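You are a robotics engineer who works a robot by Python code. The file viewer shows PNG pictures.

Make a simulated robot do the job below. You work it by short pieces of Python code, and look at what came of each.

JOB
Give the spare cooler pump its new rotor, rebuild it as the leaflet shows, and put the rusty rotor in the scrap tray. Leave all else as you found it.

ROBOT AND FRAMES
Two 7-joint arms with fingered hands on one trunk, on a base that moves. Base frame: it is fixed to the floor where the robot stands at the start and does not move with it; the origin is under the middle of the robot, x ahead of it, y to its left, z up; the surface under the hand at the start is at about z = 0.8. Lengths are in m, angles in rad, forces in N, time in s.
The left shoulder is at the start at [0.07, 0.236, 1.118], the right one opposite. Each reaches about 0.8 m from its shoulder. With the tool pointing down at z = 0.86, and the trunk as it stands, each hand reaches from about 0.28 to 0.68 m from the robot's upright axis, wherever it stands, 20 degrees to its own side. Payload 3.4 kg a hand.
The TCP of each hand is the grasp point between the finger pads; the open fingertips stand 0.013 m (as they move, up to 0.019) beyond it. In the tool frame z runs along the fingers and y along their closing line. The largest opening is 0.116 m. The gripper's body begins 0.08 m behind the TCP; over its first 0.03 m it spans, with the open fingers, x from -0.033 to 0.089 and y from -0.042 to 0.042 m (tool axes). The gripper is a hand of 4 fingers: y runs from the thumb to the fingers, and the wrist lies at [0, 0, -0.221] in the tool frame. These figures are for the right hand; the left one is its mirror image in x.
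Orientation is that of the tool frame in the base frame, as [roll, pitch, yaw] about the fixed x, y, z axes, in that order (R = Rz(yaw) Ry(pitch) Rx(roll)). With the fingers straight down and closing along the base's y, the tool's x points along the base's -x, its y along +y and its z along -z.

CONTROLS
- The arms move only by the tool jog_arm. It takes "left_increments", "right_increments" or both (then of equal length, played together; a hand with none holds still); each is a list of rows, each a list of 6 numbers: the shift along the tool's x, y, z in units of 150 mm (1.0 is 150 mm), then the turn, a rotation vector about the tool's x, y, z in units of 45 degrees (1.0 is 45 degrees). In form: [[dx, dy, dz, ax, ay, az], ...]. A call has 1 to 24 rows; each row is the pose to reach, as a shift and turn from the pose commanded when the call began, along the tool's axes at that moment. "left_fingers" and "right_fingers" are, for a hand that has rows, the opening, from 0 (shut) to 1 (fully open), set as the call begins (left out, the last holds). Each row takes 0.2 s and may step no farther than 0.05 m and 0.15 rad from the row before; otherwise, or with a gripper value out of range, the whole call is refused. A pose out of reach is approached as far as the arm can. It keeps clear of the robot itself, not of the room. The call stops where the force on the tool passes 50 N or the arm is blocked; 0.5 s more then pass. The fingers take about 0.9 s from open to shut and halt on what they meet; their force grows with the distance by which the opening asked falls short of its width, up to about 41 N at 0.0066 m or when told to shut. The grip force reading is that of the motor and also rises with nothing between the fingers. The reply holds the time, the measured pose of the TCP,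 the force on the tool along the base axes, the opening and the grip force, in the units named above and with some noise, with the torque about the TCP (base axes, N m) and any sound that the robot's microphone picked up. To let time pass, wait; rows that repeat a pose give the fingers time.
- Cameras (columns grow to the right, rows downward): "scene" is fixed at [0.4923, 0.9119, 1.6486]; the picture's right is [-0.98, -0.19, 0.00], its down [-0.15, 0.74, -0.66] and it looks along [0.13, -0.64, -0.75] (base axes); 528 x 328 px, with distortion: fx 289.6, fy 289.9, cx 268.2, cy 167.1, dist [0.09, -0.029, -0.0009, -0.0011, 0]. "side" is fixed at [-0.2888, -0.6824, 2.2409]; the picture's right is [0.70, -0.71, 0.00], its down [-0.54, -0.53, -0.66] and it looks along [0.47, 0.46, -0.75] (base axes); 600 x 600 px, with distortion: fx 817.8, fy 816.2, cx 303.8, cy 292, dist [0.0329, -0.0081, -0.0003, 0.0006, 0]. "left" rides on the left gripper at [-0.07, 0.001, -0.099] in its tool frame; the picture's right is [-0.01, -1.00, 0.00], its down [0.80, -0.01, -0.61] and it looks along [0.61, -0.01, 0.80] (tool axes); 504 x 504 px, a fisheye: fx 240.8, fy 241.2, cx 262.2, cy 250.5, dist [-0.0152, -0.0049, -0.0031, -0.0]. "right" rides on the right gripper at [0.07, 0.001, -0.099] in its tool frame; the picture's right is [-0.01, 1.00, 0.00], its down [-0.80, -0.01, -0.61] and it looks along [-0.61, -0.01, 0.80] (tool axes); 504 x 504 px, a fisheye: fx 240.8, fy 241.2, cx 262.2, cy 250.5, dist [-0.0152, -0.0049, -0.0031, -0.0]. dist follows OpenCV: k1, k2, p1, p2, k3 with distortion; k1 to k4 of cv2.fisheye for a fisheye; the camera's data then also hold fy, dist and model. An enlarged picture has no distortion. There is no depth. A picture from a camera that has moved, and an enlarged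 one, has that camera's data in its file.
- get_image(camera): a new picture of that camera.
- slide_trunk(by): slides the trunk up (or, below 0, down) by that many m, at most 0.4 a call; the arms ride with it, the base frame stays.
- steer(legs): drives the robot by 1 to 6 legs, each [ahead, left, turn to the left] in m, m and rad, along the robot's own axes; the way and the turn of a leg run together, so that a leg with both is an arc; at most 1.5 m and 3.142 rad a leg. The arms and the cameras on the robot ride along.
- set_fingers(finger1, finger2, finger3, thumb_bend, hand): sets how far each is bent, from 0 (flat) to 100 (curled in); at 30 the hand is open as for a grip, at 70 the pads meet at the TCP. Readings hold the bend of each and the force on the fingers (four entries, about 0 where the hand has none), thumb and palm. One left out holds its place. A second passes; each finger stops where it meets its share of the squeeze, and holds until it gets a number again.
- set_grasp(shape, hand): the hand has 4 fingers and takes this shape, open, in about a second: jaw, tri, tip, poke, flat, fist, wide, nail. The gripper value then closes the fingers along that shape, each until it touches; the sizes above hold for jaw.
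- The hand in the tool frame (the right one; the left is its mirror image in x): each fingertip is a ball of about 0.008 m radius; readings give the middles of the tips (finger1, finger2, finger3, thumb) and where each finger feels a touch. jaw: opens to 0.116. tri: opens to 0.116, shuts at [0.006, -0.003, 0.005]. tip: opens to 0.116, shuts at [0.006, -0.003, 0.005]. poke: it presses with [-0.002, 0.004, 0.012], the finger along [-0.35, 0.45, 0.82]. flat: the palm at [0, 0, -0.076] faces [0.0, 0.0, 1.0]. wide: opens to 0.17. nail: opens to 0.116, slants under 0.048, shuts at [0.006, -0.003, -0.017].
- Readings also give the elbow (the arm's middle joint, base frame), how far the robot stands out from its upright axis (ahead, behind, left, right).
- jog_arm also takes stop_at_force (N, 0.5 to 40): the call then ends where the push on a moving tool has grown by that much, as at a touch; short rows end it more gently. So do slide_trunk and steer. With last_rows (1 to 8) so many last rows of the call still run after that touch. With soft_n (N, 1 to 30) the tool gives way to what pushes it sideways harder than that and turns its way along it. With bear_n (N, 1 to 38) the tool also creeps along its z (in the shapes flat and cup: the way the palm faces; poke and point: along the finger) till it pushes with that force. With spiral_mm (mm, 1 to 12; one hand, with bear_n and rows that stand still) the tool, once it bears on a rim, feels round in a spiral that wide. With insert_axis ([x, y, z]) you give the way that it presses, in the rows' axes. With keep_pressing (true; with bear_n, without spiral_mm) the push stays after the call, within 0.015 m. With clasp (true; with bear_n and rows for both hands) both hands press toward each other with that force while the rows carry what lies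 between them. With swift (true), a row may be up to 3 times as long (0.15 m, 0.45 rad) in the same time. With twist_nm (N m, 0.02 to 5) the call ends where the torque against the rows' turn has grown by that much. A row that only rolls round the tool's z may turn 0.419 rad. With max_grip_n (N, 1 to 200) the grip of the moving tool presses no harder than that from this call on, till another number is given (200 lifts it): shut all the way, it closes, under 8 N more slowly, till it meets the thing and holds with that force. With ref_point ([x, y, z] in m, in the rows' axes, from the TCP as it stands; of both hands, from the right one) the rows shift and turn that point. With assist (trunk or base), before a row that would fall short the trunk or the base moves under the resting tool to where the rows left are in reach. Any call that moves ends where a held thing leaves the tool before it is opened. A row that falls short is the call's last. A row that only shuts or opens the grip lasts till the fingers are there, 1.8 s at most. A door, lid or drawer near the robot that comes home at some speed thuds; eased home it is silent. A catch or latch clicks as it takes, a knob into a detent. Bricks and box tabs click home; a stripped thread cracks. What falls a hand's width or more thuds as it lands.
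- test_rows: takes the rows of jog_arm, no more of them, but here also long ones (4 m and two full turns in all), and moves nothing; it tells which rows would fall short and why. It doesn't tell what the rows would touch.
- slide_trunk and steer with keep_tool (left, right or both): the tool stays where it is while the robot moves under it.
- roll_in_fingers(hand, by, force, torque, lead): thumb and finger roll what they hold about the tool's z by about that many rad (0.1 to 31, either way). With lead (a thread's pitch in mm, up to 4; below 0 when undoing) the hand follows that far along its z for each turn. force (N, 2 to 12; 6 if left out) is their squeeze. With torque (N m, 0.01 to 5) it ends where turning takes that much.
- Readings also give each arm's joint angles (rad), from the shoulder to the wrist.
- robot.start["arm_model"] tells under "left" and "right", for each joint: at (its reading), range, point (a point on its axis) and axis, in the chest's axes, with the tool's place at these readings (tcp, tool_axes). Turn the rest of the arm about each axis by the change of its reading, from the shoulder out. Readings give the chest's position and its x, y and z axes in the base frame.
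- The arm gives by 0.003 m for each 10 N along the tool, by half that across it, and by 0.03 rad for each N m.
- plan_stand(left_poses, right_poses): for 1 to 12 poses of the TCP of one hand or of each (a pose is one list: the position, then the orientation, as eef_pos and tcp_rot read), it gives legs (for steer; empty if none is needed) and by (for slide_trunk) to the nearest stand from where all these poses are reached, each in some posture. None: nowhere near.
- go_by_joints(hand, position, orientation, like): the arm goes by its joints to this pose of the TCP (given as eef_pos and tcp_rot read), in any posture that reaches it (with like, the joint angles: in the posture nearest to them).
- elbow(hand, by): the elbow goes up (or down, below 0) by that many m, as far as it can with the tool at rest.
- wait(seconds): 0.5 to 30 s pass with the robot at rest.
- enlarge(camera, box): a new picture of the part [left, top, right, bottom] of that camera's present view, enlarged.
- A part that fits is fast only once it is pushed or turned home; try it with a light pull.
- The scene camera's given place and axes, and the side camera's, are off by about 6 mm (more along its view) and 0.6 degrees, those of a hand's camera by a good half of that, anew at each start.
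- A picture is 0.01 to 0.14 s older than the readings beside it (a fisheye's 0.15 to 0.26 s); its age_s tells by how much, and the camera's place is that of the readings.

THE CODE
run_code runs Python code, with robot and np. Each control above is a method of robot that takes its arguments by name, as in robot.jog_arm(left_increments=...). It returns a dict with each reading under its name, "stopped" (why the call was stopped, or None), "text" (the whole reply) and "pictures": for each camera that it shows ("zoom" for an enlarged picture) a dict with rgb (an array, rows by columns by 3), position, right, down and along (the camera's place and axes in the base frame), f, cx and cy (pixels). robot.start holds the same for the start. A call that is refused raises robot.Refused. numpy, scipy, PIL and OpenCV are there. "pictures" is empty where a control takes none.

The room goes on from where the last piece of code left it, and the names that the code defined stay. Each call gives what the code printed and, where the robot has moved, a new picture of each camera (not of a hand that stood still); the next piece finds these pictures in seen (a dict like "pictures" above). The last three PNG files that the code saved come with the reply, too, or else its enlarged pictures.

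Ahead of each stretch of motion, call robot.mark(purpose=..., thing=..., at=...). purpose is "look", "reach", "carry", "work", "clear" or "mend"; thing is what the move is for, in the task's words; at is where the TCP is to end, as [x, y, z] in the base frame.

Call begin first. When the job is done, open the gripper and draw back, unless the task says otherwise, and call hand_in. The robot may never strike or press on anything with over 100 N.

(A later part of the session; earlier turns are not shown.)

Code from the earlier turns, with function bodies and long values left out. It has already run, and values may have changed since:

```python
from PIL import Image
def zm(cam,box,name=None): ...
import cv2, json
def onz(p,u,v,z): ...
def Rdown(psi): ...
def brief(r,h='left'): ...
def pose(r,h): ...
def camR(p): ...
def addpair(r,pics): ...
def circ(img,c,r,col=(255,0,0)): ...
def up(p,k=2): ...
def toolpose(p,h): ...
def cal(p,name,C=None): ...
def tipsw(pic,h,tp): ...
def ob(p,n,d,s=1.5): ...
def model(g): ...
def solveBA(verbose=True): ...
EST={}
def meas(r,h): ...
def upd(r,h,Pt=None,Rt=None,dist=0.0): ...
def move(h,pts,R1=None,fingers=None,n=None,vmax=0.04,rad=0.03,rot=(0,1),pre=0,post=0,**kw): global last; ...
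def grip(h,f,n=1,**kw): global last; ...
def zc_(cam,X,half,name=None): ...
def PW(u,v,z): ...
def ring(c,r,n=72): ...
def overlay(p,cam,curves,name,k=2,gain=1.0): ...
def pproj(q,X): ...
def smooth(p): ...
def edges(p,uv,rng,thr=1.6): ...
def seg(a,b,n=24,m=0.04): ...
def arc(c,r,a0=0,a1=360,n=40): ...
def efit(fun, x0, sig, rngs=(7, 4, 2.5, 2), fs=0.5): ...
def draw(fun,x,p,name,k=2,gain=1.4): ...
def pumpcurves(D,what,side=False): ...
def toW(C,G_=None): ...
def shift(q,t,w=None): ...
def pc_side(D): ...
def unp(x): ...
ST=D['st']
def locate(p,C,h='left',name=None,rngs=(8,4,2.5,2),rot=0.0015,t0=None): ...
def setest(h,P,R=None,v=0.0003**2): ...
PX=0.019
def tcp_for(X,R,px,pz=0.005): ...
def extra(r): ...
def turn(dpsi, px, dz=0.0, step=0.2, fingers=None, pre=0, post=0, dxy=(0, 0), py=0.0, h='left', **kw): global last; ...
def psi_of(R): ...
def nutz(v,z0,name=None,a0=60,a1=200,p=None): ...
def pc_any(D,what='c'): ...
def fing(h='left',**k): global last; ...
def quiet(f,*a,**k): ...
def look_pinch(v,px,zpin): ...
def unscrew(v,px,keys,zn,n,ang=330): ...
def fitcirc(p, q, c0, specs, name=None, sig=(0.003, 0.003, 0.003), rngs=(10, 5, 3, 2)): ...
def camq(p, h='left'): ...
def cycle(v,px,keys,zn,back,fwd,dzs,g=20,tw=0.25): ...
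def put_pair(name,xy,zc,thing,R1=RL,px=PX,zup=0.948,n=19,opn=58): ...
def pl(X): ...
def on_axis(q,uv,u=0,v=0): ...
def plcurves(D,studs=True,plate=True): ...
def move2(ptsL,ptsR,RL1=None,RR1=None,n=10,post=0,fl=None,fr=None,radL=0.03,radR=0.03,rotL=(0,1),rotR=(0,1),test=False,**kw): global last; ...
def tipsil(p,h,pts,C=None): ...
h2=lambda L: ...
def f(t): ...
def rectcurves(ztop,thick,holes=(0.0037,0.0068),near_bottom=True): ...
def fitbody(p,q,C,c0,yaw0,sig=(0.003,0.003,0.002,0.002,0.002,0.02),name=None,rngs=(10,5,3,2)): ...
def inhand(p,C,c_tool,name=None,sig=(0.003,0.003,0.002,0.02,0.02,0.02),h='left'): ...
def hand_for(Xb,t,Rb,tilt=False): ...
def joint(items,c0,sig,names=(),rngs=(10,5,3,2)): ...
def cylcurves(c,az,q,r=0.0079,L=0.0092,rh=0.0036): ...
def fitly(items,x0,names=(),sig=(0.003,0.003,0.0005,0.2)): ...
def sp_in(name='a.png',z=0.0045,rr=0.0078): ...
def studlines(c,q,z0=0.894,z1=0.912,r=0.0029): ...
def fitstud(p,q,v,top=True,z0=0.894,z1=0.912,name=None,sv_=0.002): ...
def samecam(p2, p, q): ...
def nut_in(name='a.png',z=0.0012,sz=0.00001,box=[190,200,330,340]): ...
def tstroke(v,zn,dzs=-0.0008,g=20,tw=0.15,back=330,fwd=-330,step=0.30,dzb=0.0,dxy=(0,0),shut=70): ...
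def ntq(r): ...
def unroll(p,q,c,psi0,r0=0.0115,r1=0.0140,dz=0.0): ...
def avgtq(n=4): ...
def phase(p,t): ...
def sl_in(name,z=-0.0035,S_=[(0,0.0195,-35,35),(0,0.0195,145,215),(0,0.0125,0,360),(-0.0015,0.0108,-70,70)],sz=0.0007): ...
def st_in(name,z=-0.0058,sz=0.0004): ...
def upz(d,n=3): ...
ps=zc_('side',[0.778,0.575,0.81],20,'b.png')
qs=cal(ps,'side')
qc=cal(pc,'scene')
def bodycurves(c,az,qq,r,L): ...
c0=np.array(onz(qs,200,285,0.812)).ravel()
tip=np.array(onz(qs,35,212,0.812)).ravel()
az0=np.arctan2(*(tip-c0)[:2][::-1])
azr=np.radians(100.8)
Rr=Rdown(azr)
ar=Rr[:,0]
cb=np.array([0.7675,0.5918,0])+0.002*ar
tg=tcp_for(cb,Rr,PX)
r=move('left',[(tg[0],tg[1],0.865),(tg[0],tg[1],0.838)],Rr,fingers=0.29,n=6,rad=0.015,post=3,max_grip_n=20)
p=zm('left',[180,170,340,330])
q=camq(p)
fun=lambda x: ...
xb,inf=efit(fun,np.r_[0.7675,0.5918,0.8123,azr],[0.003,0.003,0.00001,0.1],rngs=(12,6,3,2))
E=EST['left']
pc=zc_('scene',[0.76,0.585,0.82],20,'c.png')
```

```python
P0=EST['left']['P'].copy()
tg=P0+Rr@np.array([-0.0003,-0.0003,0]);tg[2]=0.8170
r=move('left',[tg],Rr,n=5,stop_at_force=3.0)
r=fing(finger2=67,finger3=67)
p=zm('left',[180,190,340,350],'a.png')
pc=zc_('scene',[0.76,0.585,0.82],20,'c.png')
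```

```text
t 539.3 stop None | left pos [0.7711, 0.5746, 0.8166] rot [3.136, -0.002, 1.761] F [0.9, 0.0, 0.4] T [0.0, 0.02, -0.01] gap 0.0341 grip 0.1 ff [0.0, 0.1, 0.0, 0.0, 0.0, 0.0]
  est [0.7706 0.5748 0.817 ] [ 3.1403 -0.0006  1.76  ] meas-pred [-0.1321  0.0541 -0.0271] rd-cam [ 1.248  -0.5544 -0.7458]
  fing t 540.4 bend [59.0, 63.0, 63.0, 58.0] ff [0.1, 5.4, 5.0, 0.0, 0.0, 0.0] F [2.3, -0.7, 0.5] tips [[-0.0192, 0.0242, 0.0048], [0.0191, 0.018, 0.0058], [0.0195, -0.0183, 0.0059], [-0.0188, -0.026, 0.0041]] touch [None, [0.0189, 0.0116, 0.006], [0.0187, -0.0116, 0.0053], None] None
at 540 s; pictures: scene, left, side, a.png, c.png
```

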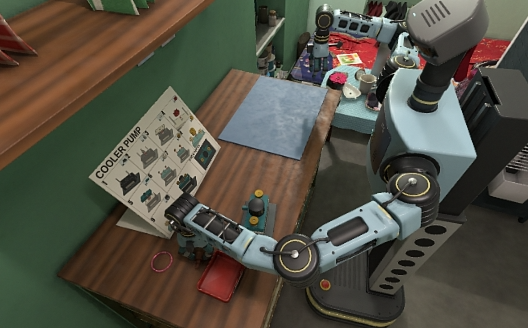

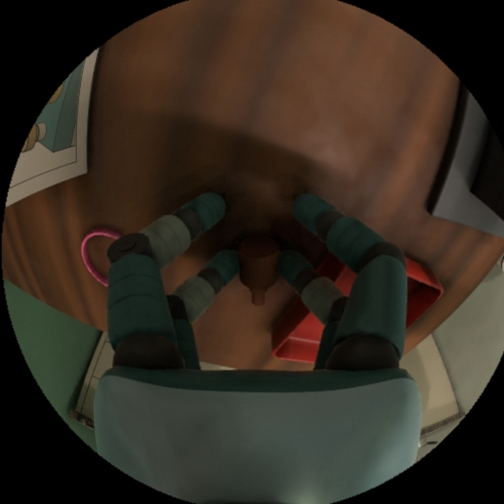

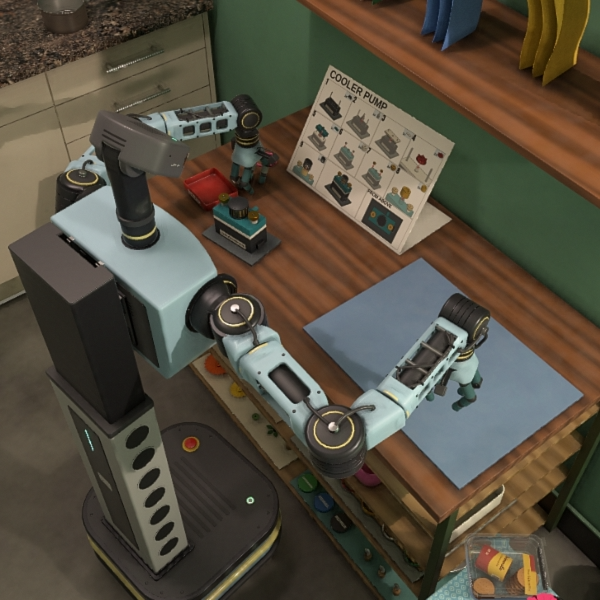

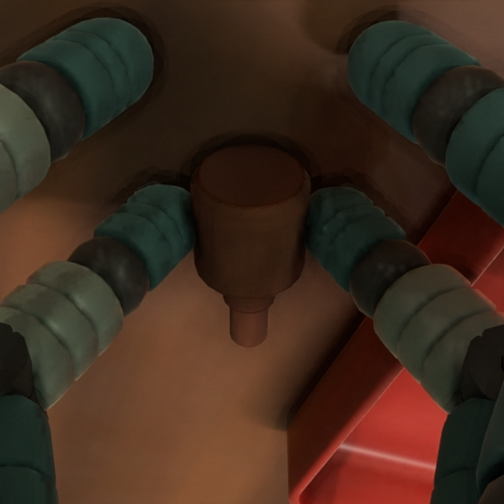

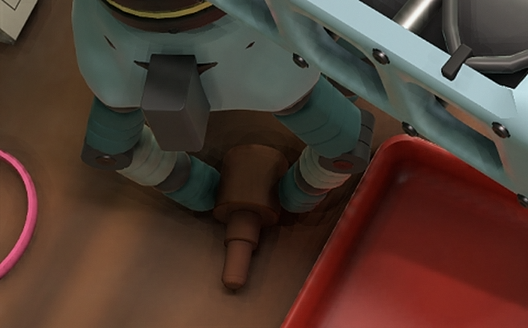

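```python
R80=Rdown(np.radians(80))
tg=tcp_for(np.array([0.681,0.632,0])+0.006*R80[:,0],R80,PX);tg[2]=0.8195
robot.mark(purpose='carry',thing='rusty rotor into the scrap tray',at=tg.tolist())
P0=EST['left']['P'].copy()
r=move('left',[(P0[0],P0[1],0.857),(tg[0],tg[1],0.857),tg+[0,0,0.007]],R80,n=17,rad=0.018,rot=(0.2,0.8),max_grip_n=20)
if not r['stopped']:
    r=move('left',[tg+[0,0,-0.005]],n=6,stop_at_force=2.0)
p=zm('left',[150,150,370,370],'a.png')
ps=zc_('side',[0.681,0.631,0.82],35,'b.png')
```

```text
t 544.3 stop None | left pos [0.6788, 0.6193, 0.8268] rot [3.142, 0.005, 1.392] F [0.3, 0.1, -0.4] T [0.0, -0.01, 0.02] gap 0.0342 grip 5.9 ff [0.0, 5.2, 5.3, 0.0, 0.1, 0.1]
  est [0.6785 0.6196 0.8264] [-3.1408  0.002   1.395 ] meas-pred [-0.357   0.7215 -0.0933] rd-cam [ 0.8289 -1.238   0.7867]
t 545.8 stop stopped in row 5 (left hand): the force on the tool changed by as much as was asked; the commanded pose now lies on the row's line, as far along as the tool got | left pos [0.6793, 0.6191, 0.822] rot [3.142, 0.003, 1.392] F [0.0, 0.0, -0.5] T [-0.02, 0.0, -0.02] gap 0.0342 grip 5.8 ff [0.0, 5.7, 5.6, 0.1, 0.0, 0.0]
  >> ["stopped in row 5 (left hand): the force on the tool changed by as much as was asked; the commanded pose now lies on the row's line, as far along as the tool got"]
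  est [0.679  0.6191 0.8222] [-3.1404  0.0025  1.394 ] meas-pred [ 0.2412 -0.11    7.665 ] rd-cam [ 0.6325  0.025  -0.3299]
at 546 s; pictures: scene, left, side, a.png, b.png
```

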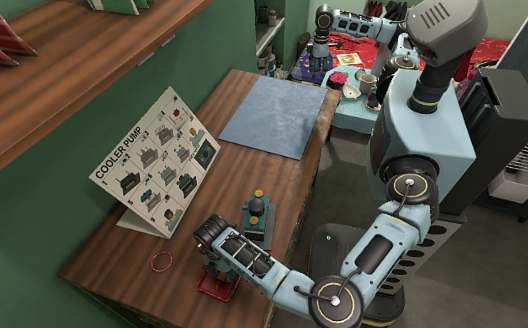

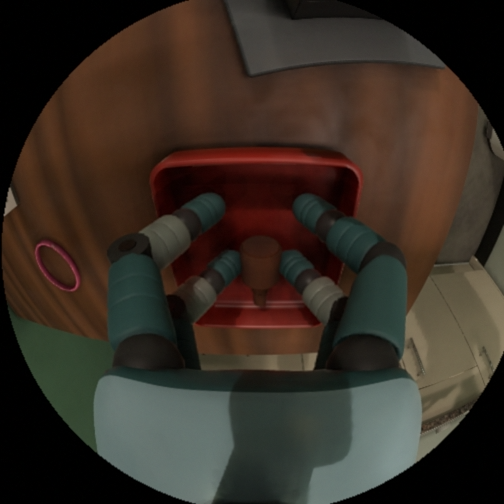

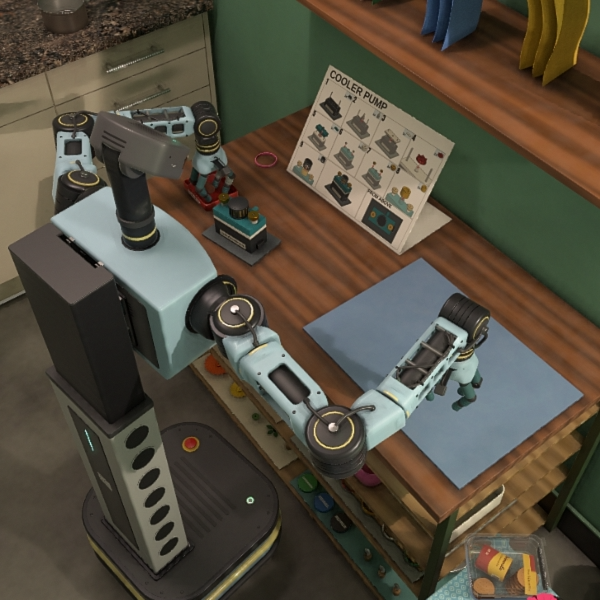

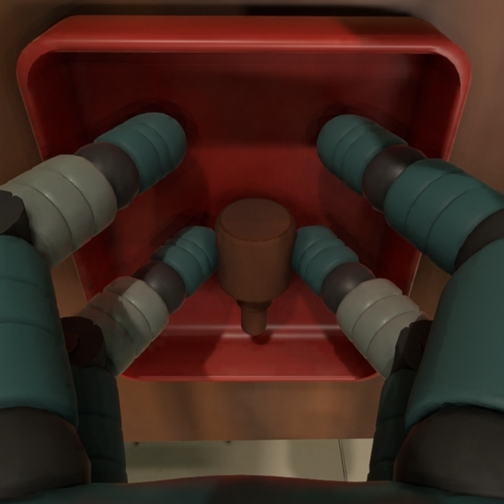

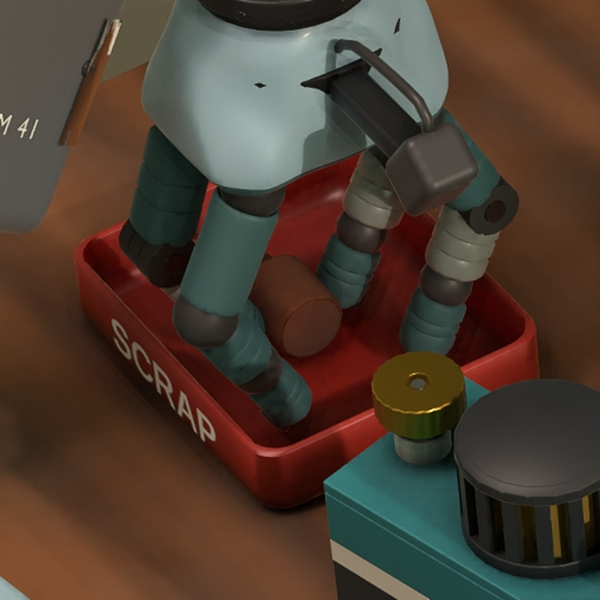

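```python
P0=EST['left']['P'].copy()
robot.mark(purpose='clear',thing='rusty rotor in the scrap tray',at=[0.56,0.68,0.99])
r=move('left',[(P0[0],P0[1],0.872)],R80,fingers=0.29,pre=2,n=4)
r=move('left',[(P0[0],P0[1],0.93),(0.56,0.68,0.99)],R80,fingers=1.0,n=8,rad=0.04,post=3,max_grip_n=200)
print(r['right_finger_gap'],r['right_eef_pos'])
ps=zc_('side',[0.66,0.53,0.85],70,'a.png')
pc=zc_('scene',[0.68,0.52,0.85],60,'b.png')
pz=zc_('side',PW(0,0,0.88),34,'c.png')
print(nutz(ST,0.9152,None,a0=30,a1=150),nutz(-ST,0.915,None,a0=-30,a1=50))
```

```text
t 547.6 stop None | left pos [0.679, 0.6186, 0.8708] rot [3.14, 0.003, 1.392] F [0.4, -1.4, 0.3] T [0.0, 0.0, -0.01] gap 0.0342 grip 0.0 ff [0.0, 0.0, 0.0, 0.0, 0.0, 0.0]
  est [0.6788 0.6194 0.8713] [3.1415 0.0012 1.3951] meas-pred [-0.2339  0.4682 -1.1498] rd-cam [ 0.5002 -1.9114 -0.1003]
t 549.9 stop None | left pos [0.5591, 0.6792, 0.9912] rot [3.136, -0.001, 1.402] F [0.2, -0.4, 0.5] T [0.01, -0.02, -0.03] gap 0.1152 grip 0.1 ff [0.0, 0.0, 0.0, 0.0, 0.0, 0.0]
  est [0.5589 0.6794 0.9908] [3.1395 0.0002 1.3987] meas-pred [-1.4236 -0.8659  1.087 ] rd-cam [1.0472 0.1318 0.226 ]
0.035 [0.5177, -0.2505, 0.9573]
(array([ 0.9153, -0.0001,  0.0001]), {'n': 40, 'inl': 0.775, 'med': 0.3742738759285755}) (array([ 0.9148, -0.    ,  0.    ]), {'n': 40, 'inl': 0.975, 'med': 0.27718468986839445})
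at 550 s; pictures: scene, left, side, a.png, b.png, c.png
```

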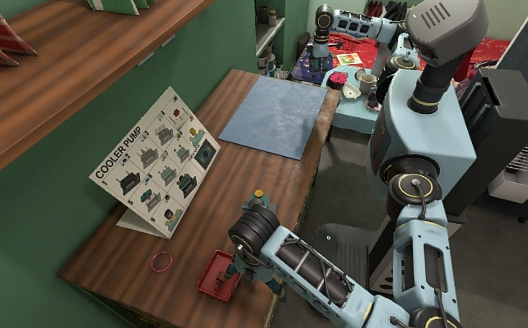

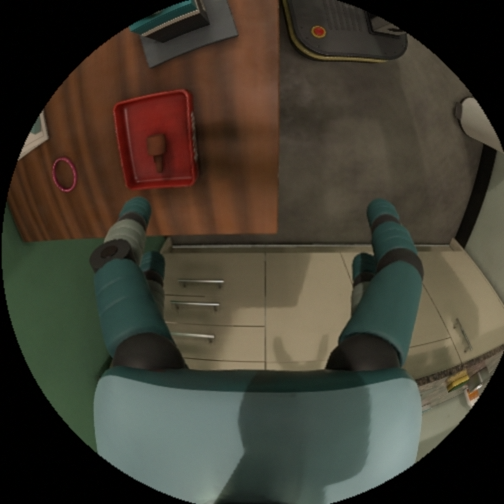

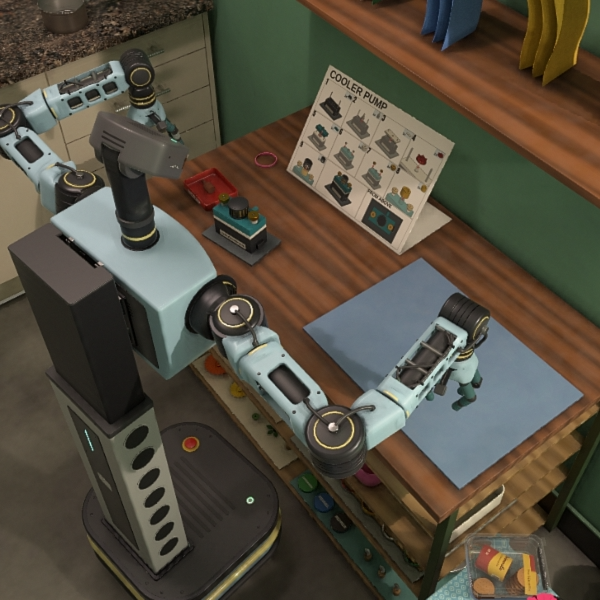

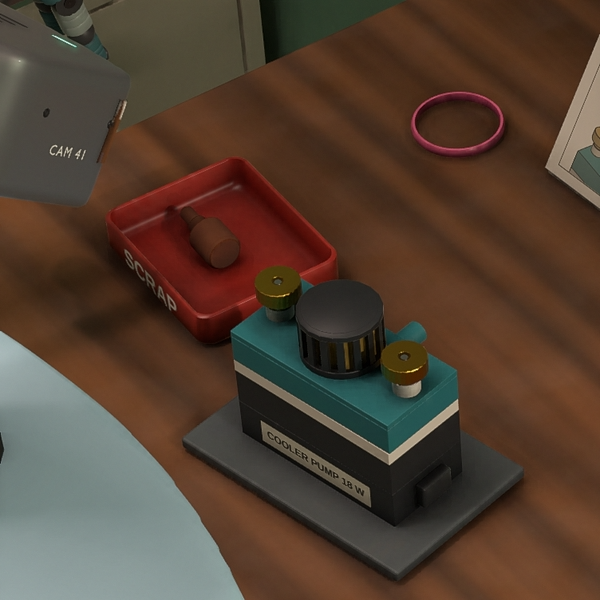

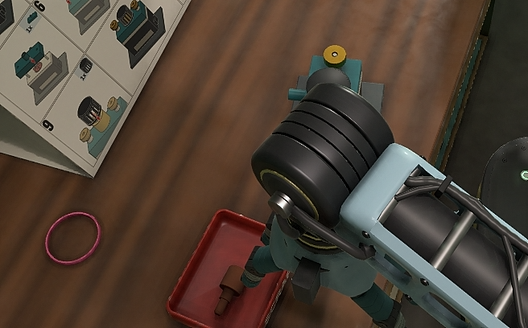

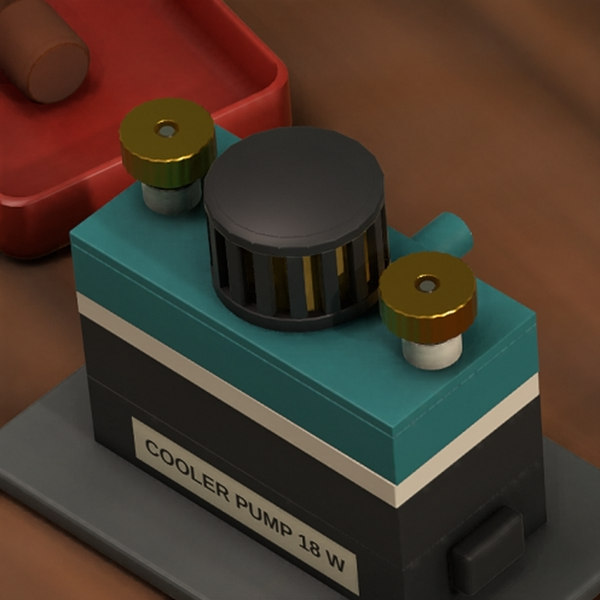

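```python
s0=robot.start['pictures']['side']['rgb'];s1=robot.get_image(camera='side')['pictures']['side']['rgb']
c0_=robot.start['pictures']['scene']['rgb'];c1_=robot.get_image(camera='scene')['pictures']['scene']['rgb']
f=lambda im:cv2.resize(im[50:500,160:600],None,fx=1.5,fy=1.5,interpolation=cv2.INTER_CUBIC)
Image.fromarray(np.hstack([f(s0),f(s1)])).save('a.png')
g=lambda im:cv2.resize(im[60:328,50:350],None,fx=2.2,fy=2.2,interpolation=cv2.INTER_CUBIC)
Image.fromarray(np.hstack([g(c0_),g(c1_)])).save('b.png')
p=zm('side',[355,170,435,250],'c.png')
```

```text
at 550 s; pictures: a.png, b.png, c.png
```

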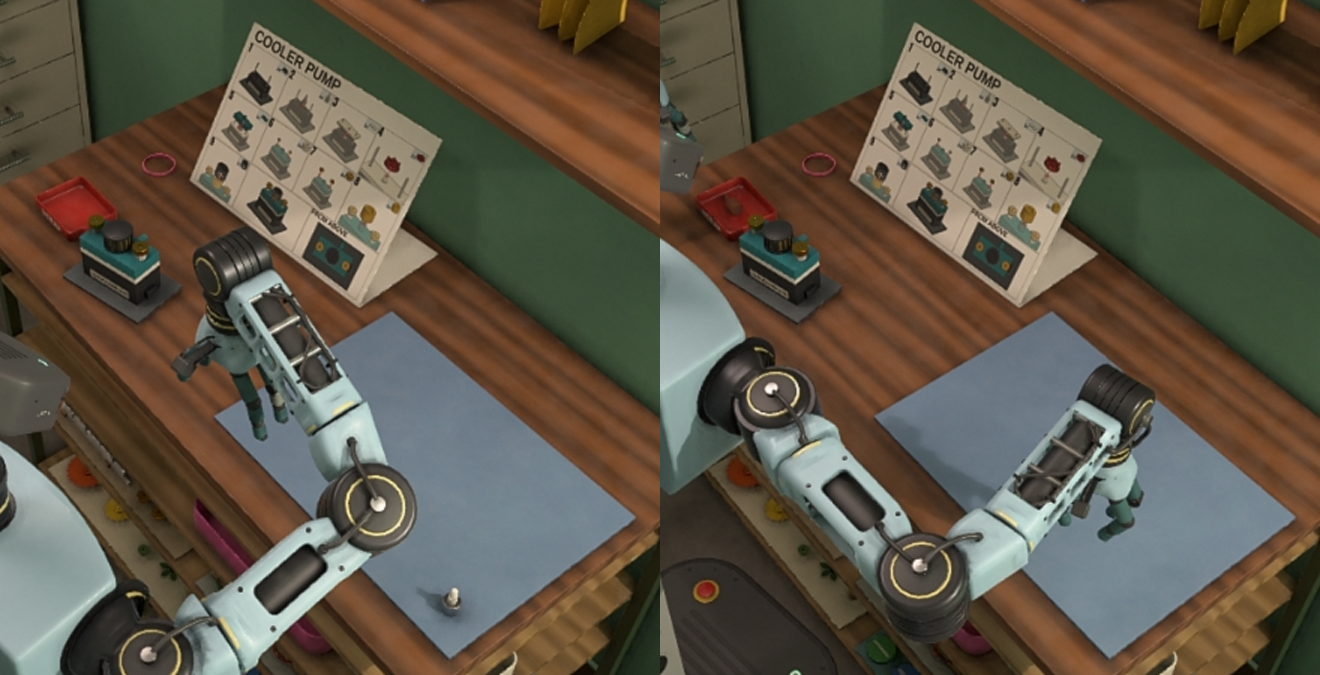

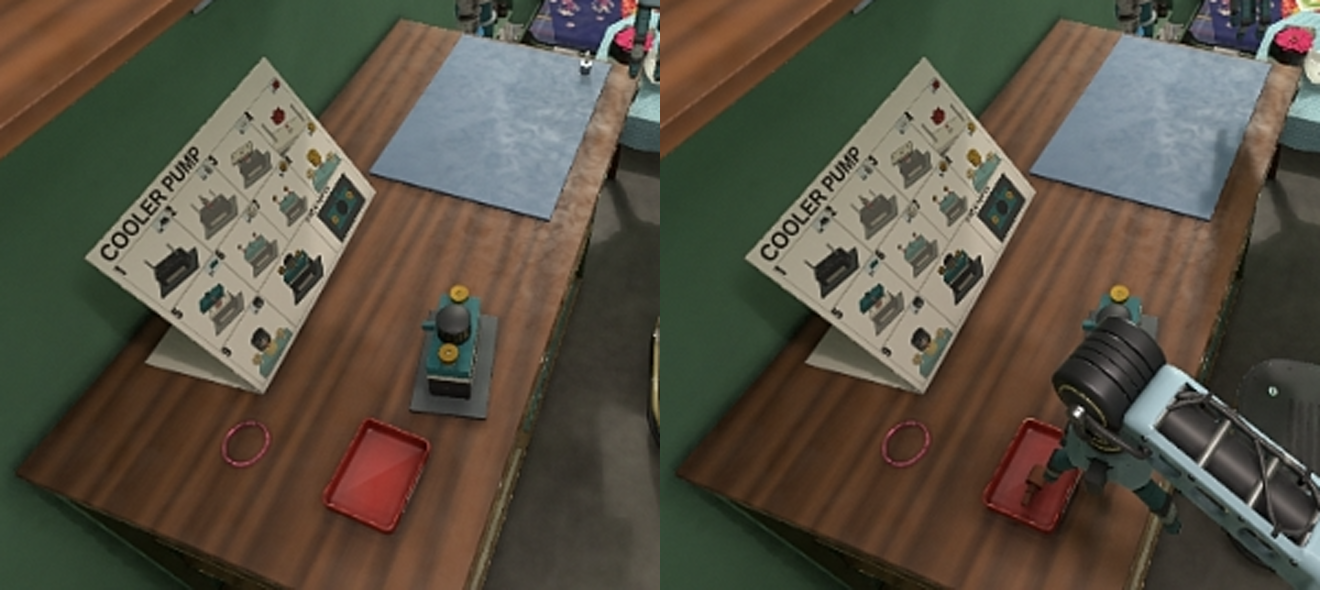

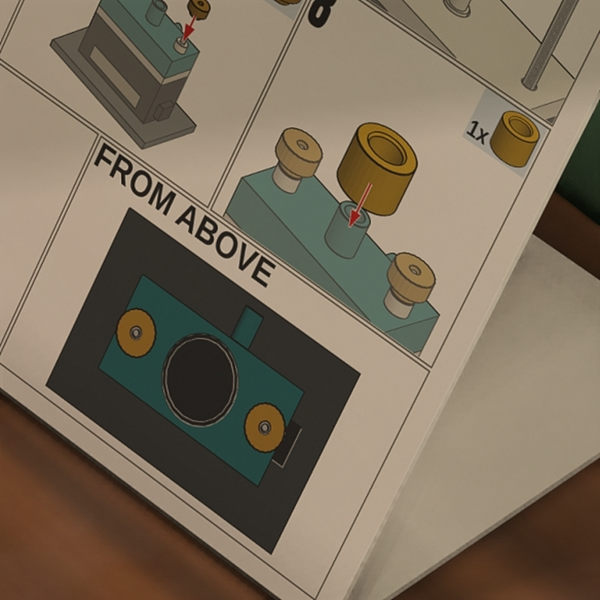

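Request:
hand_in()

```text
Handed in.
```

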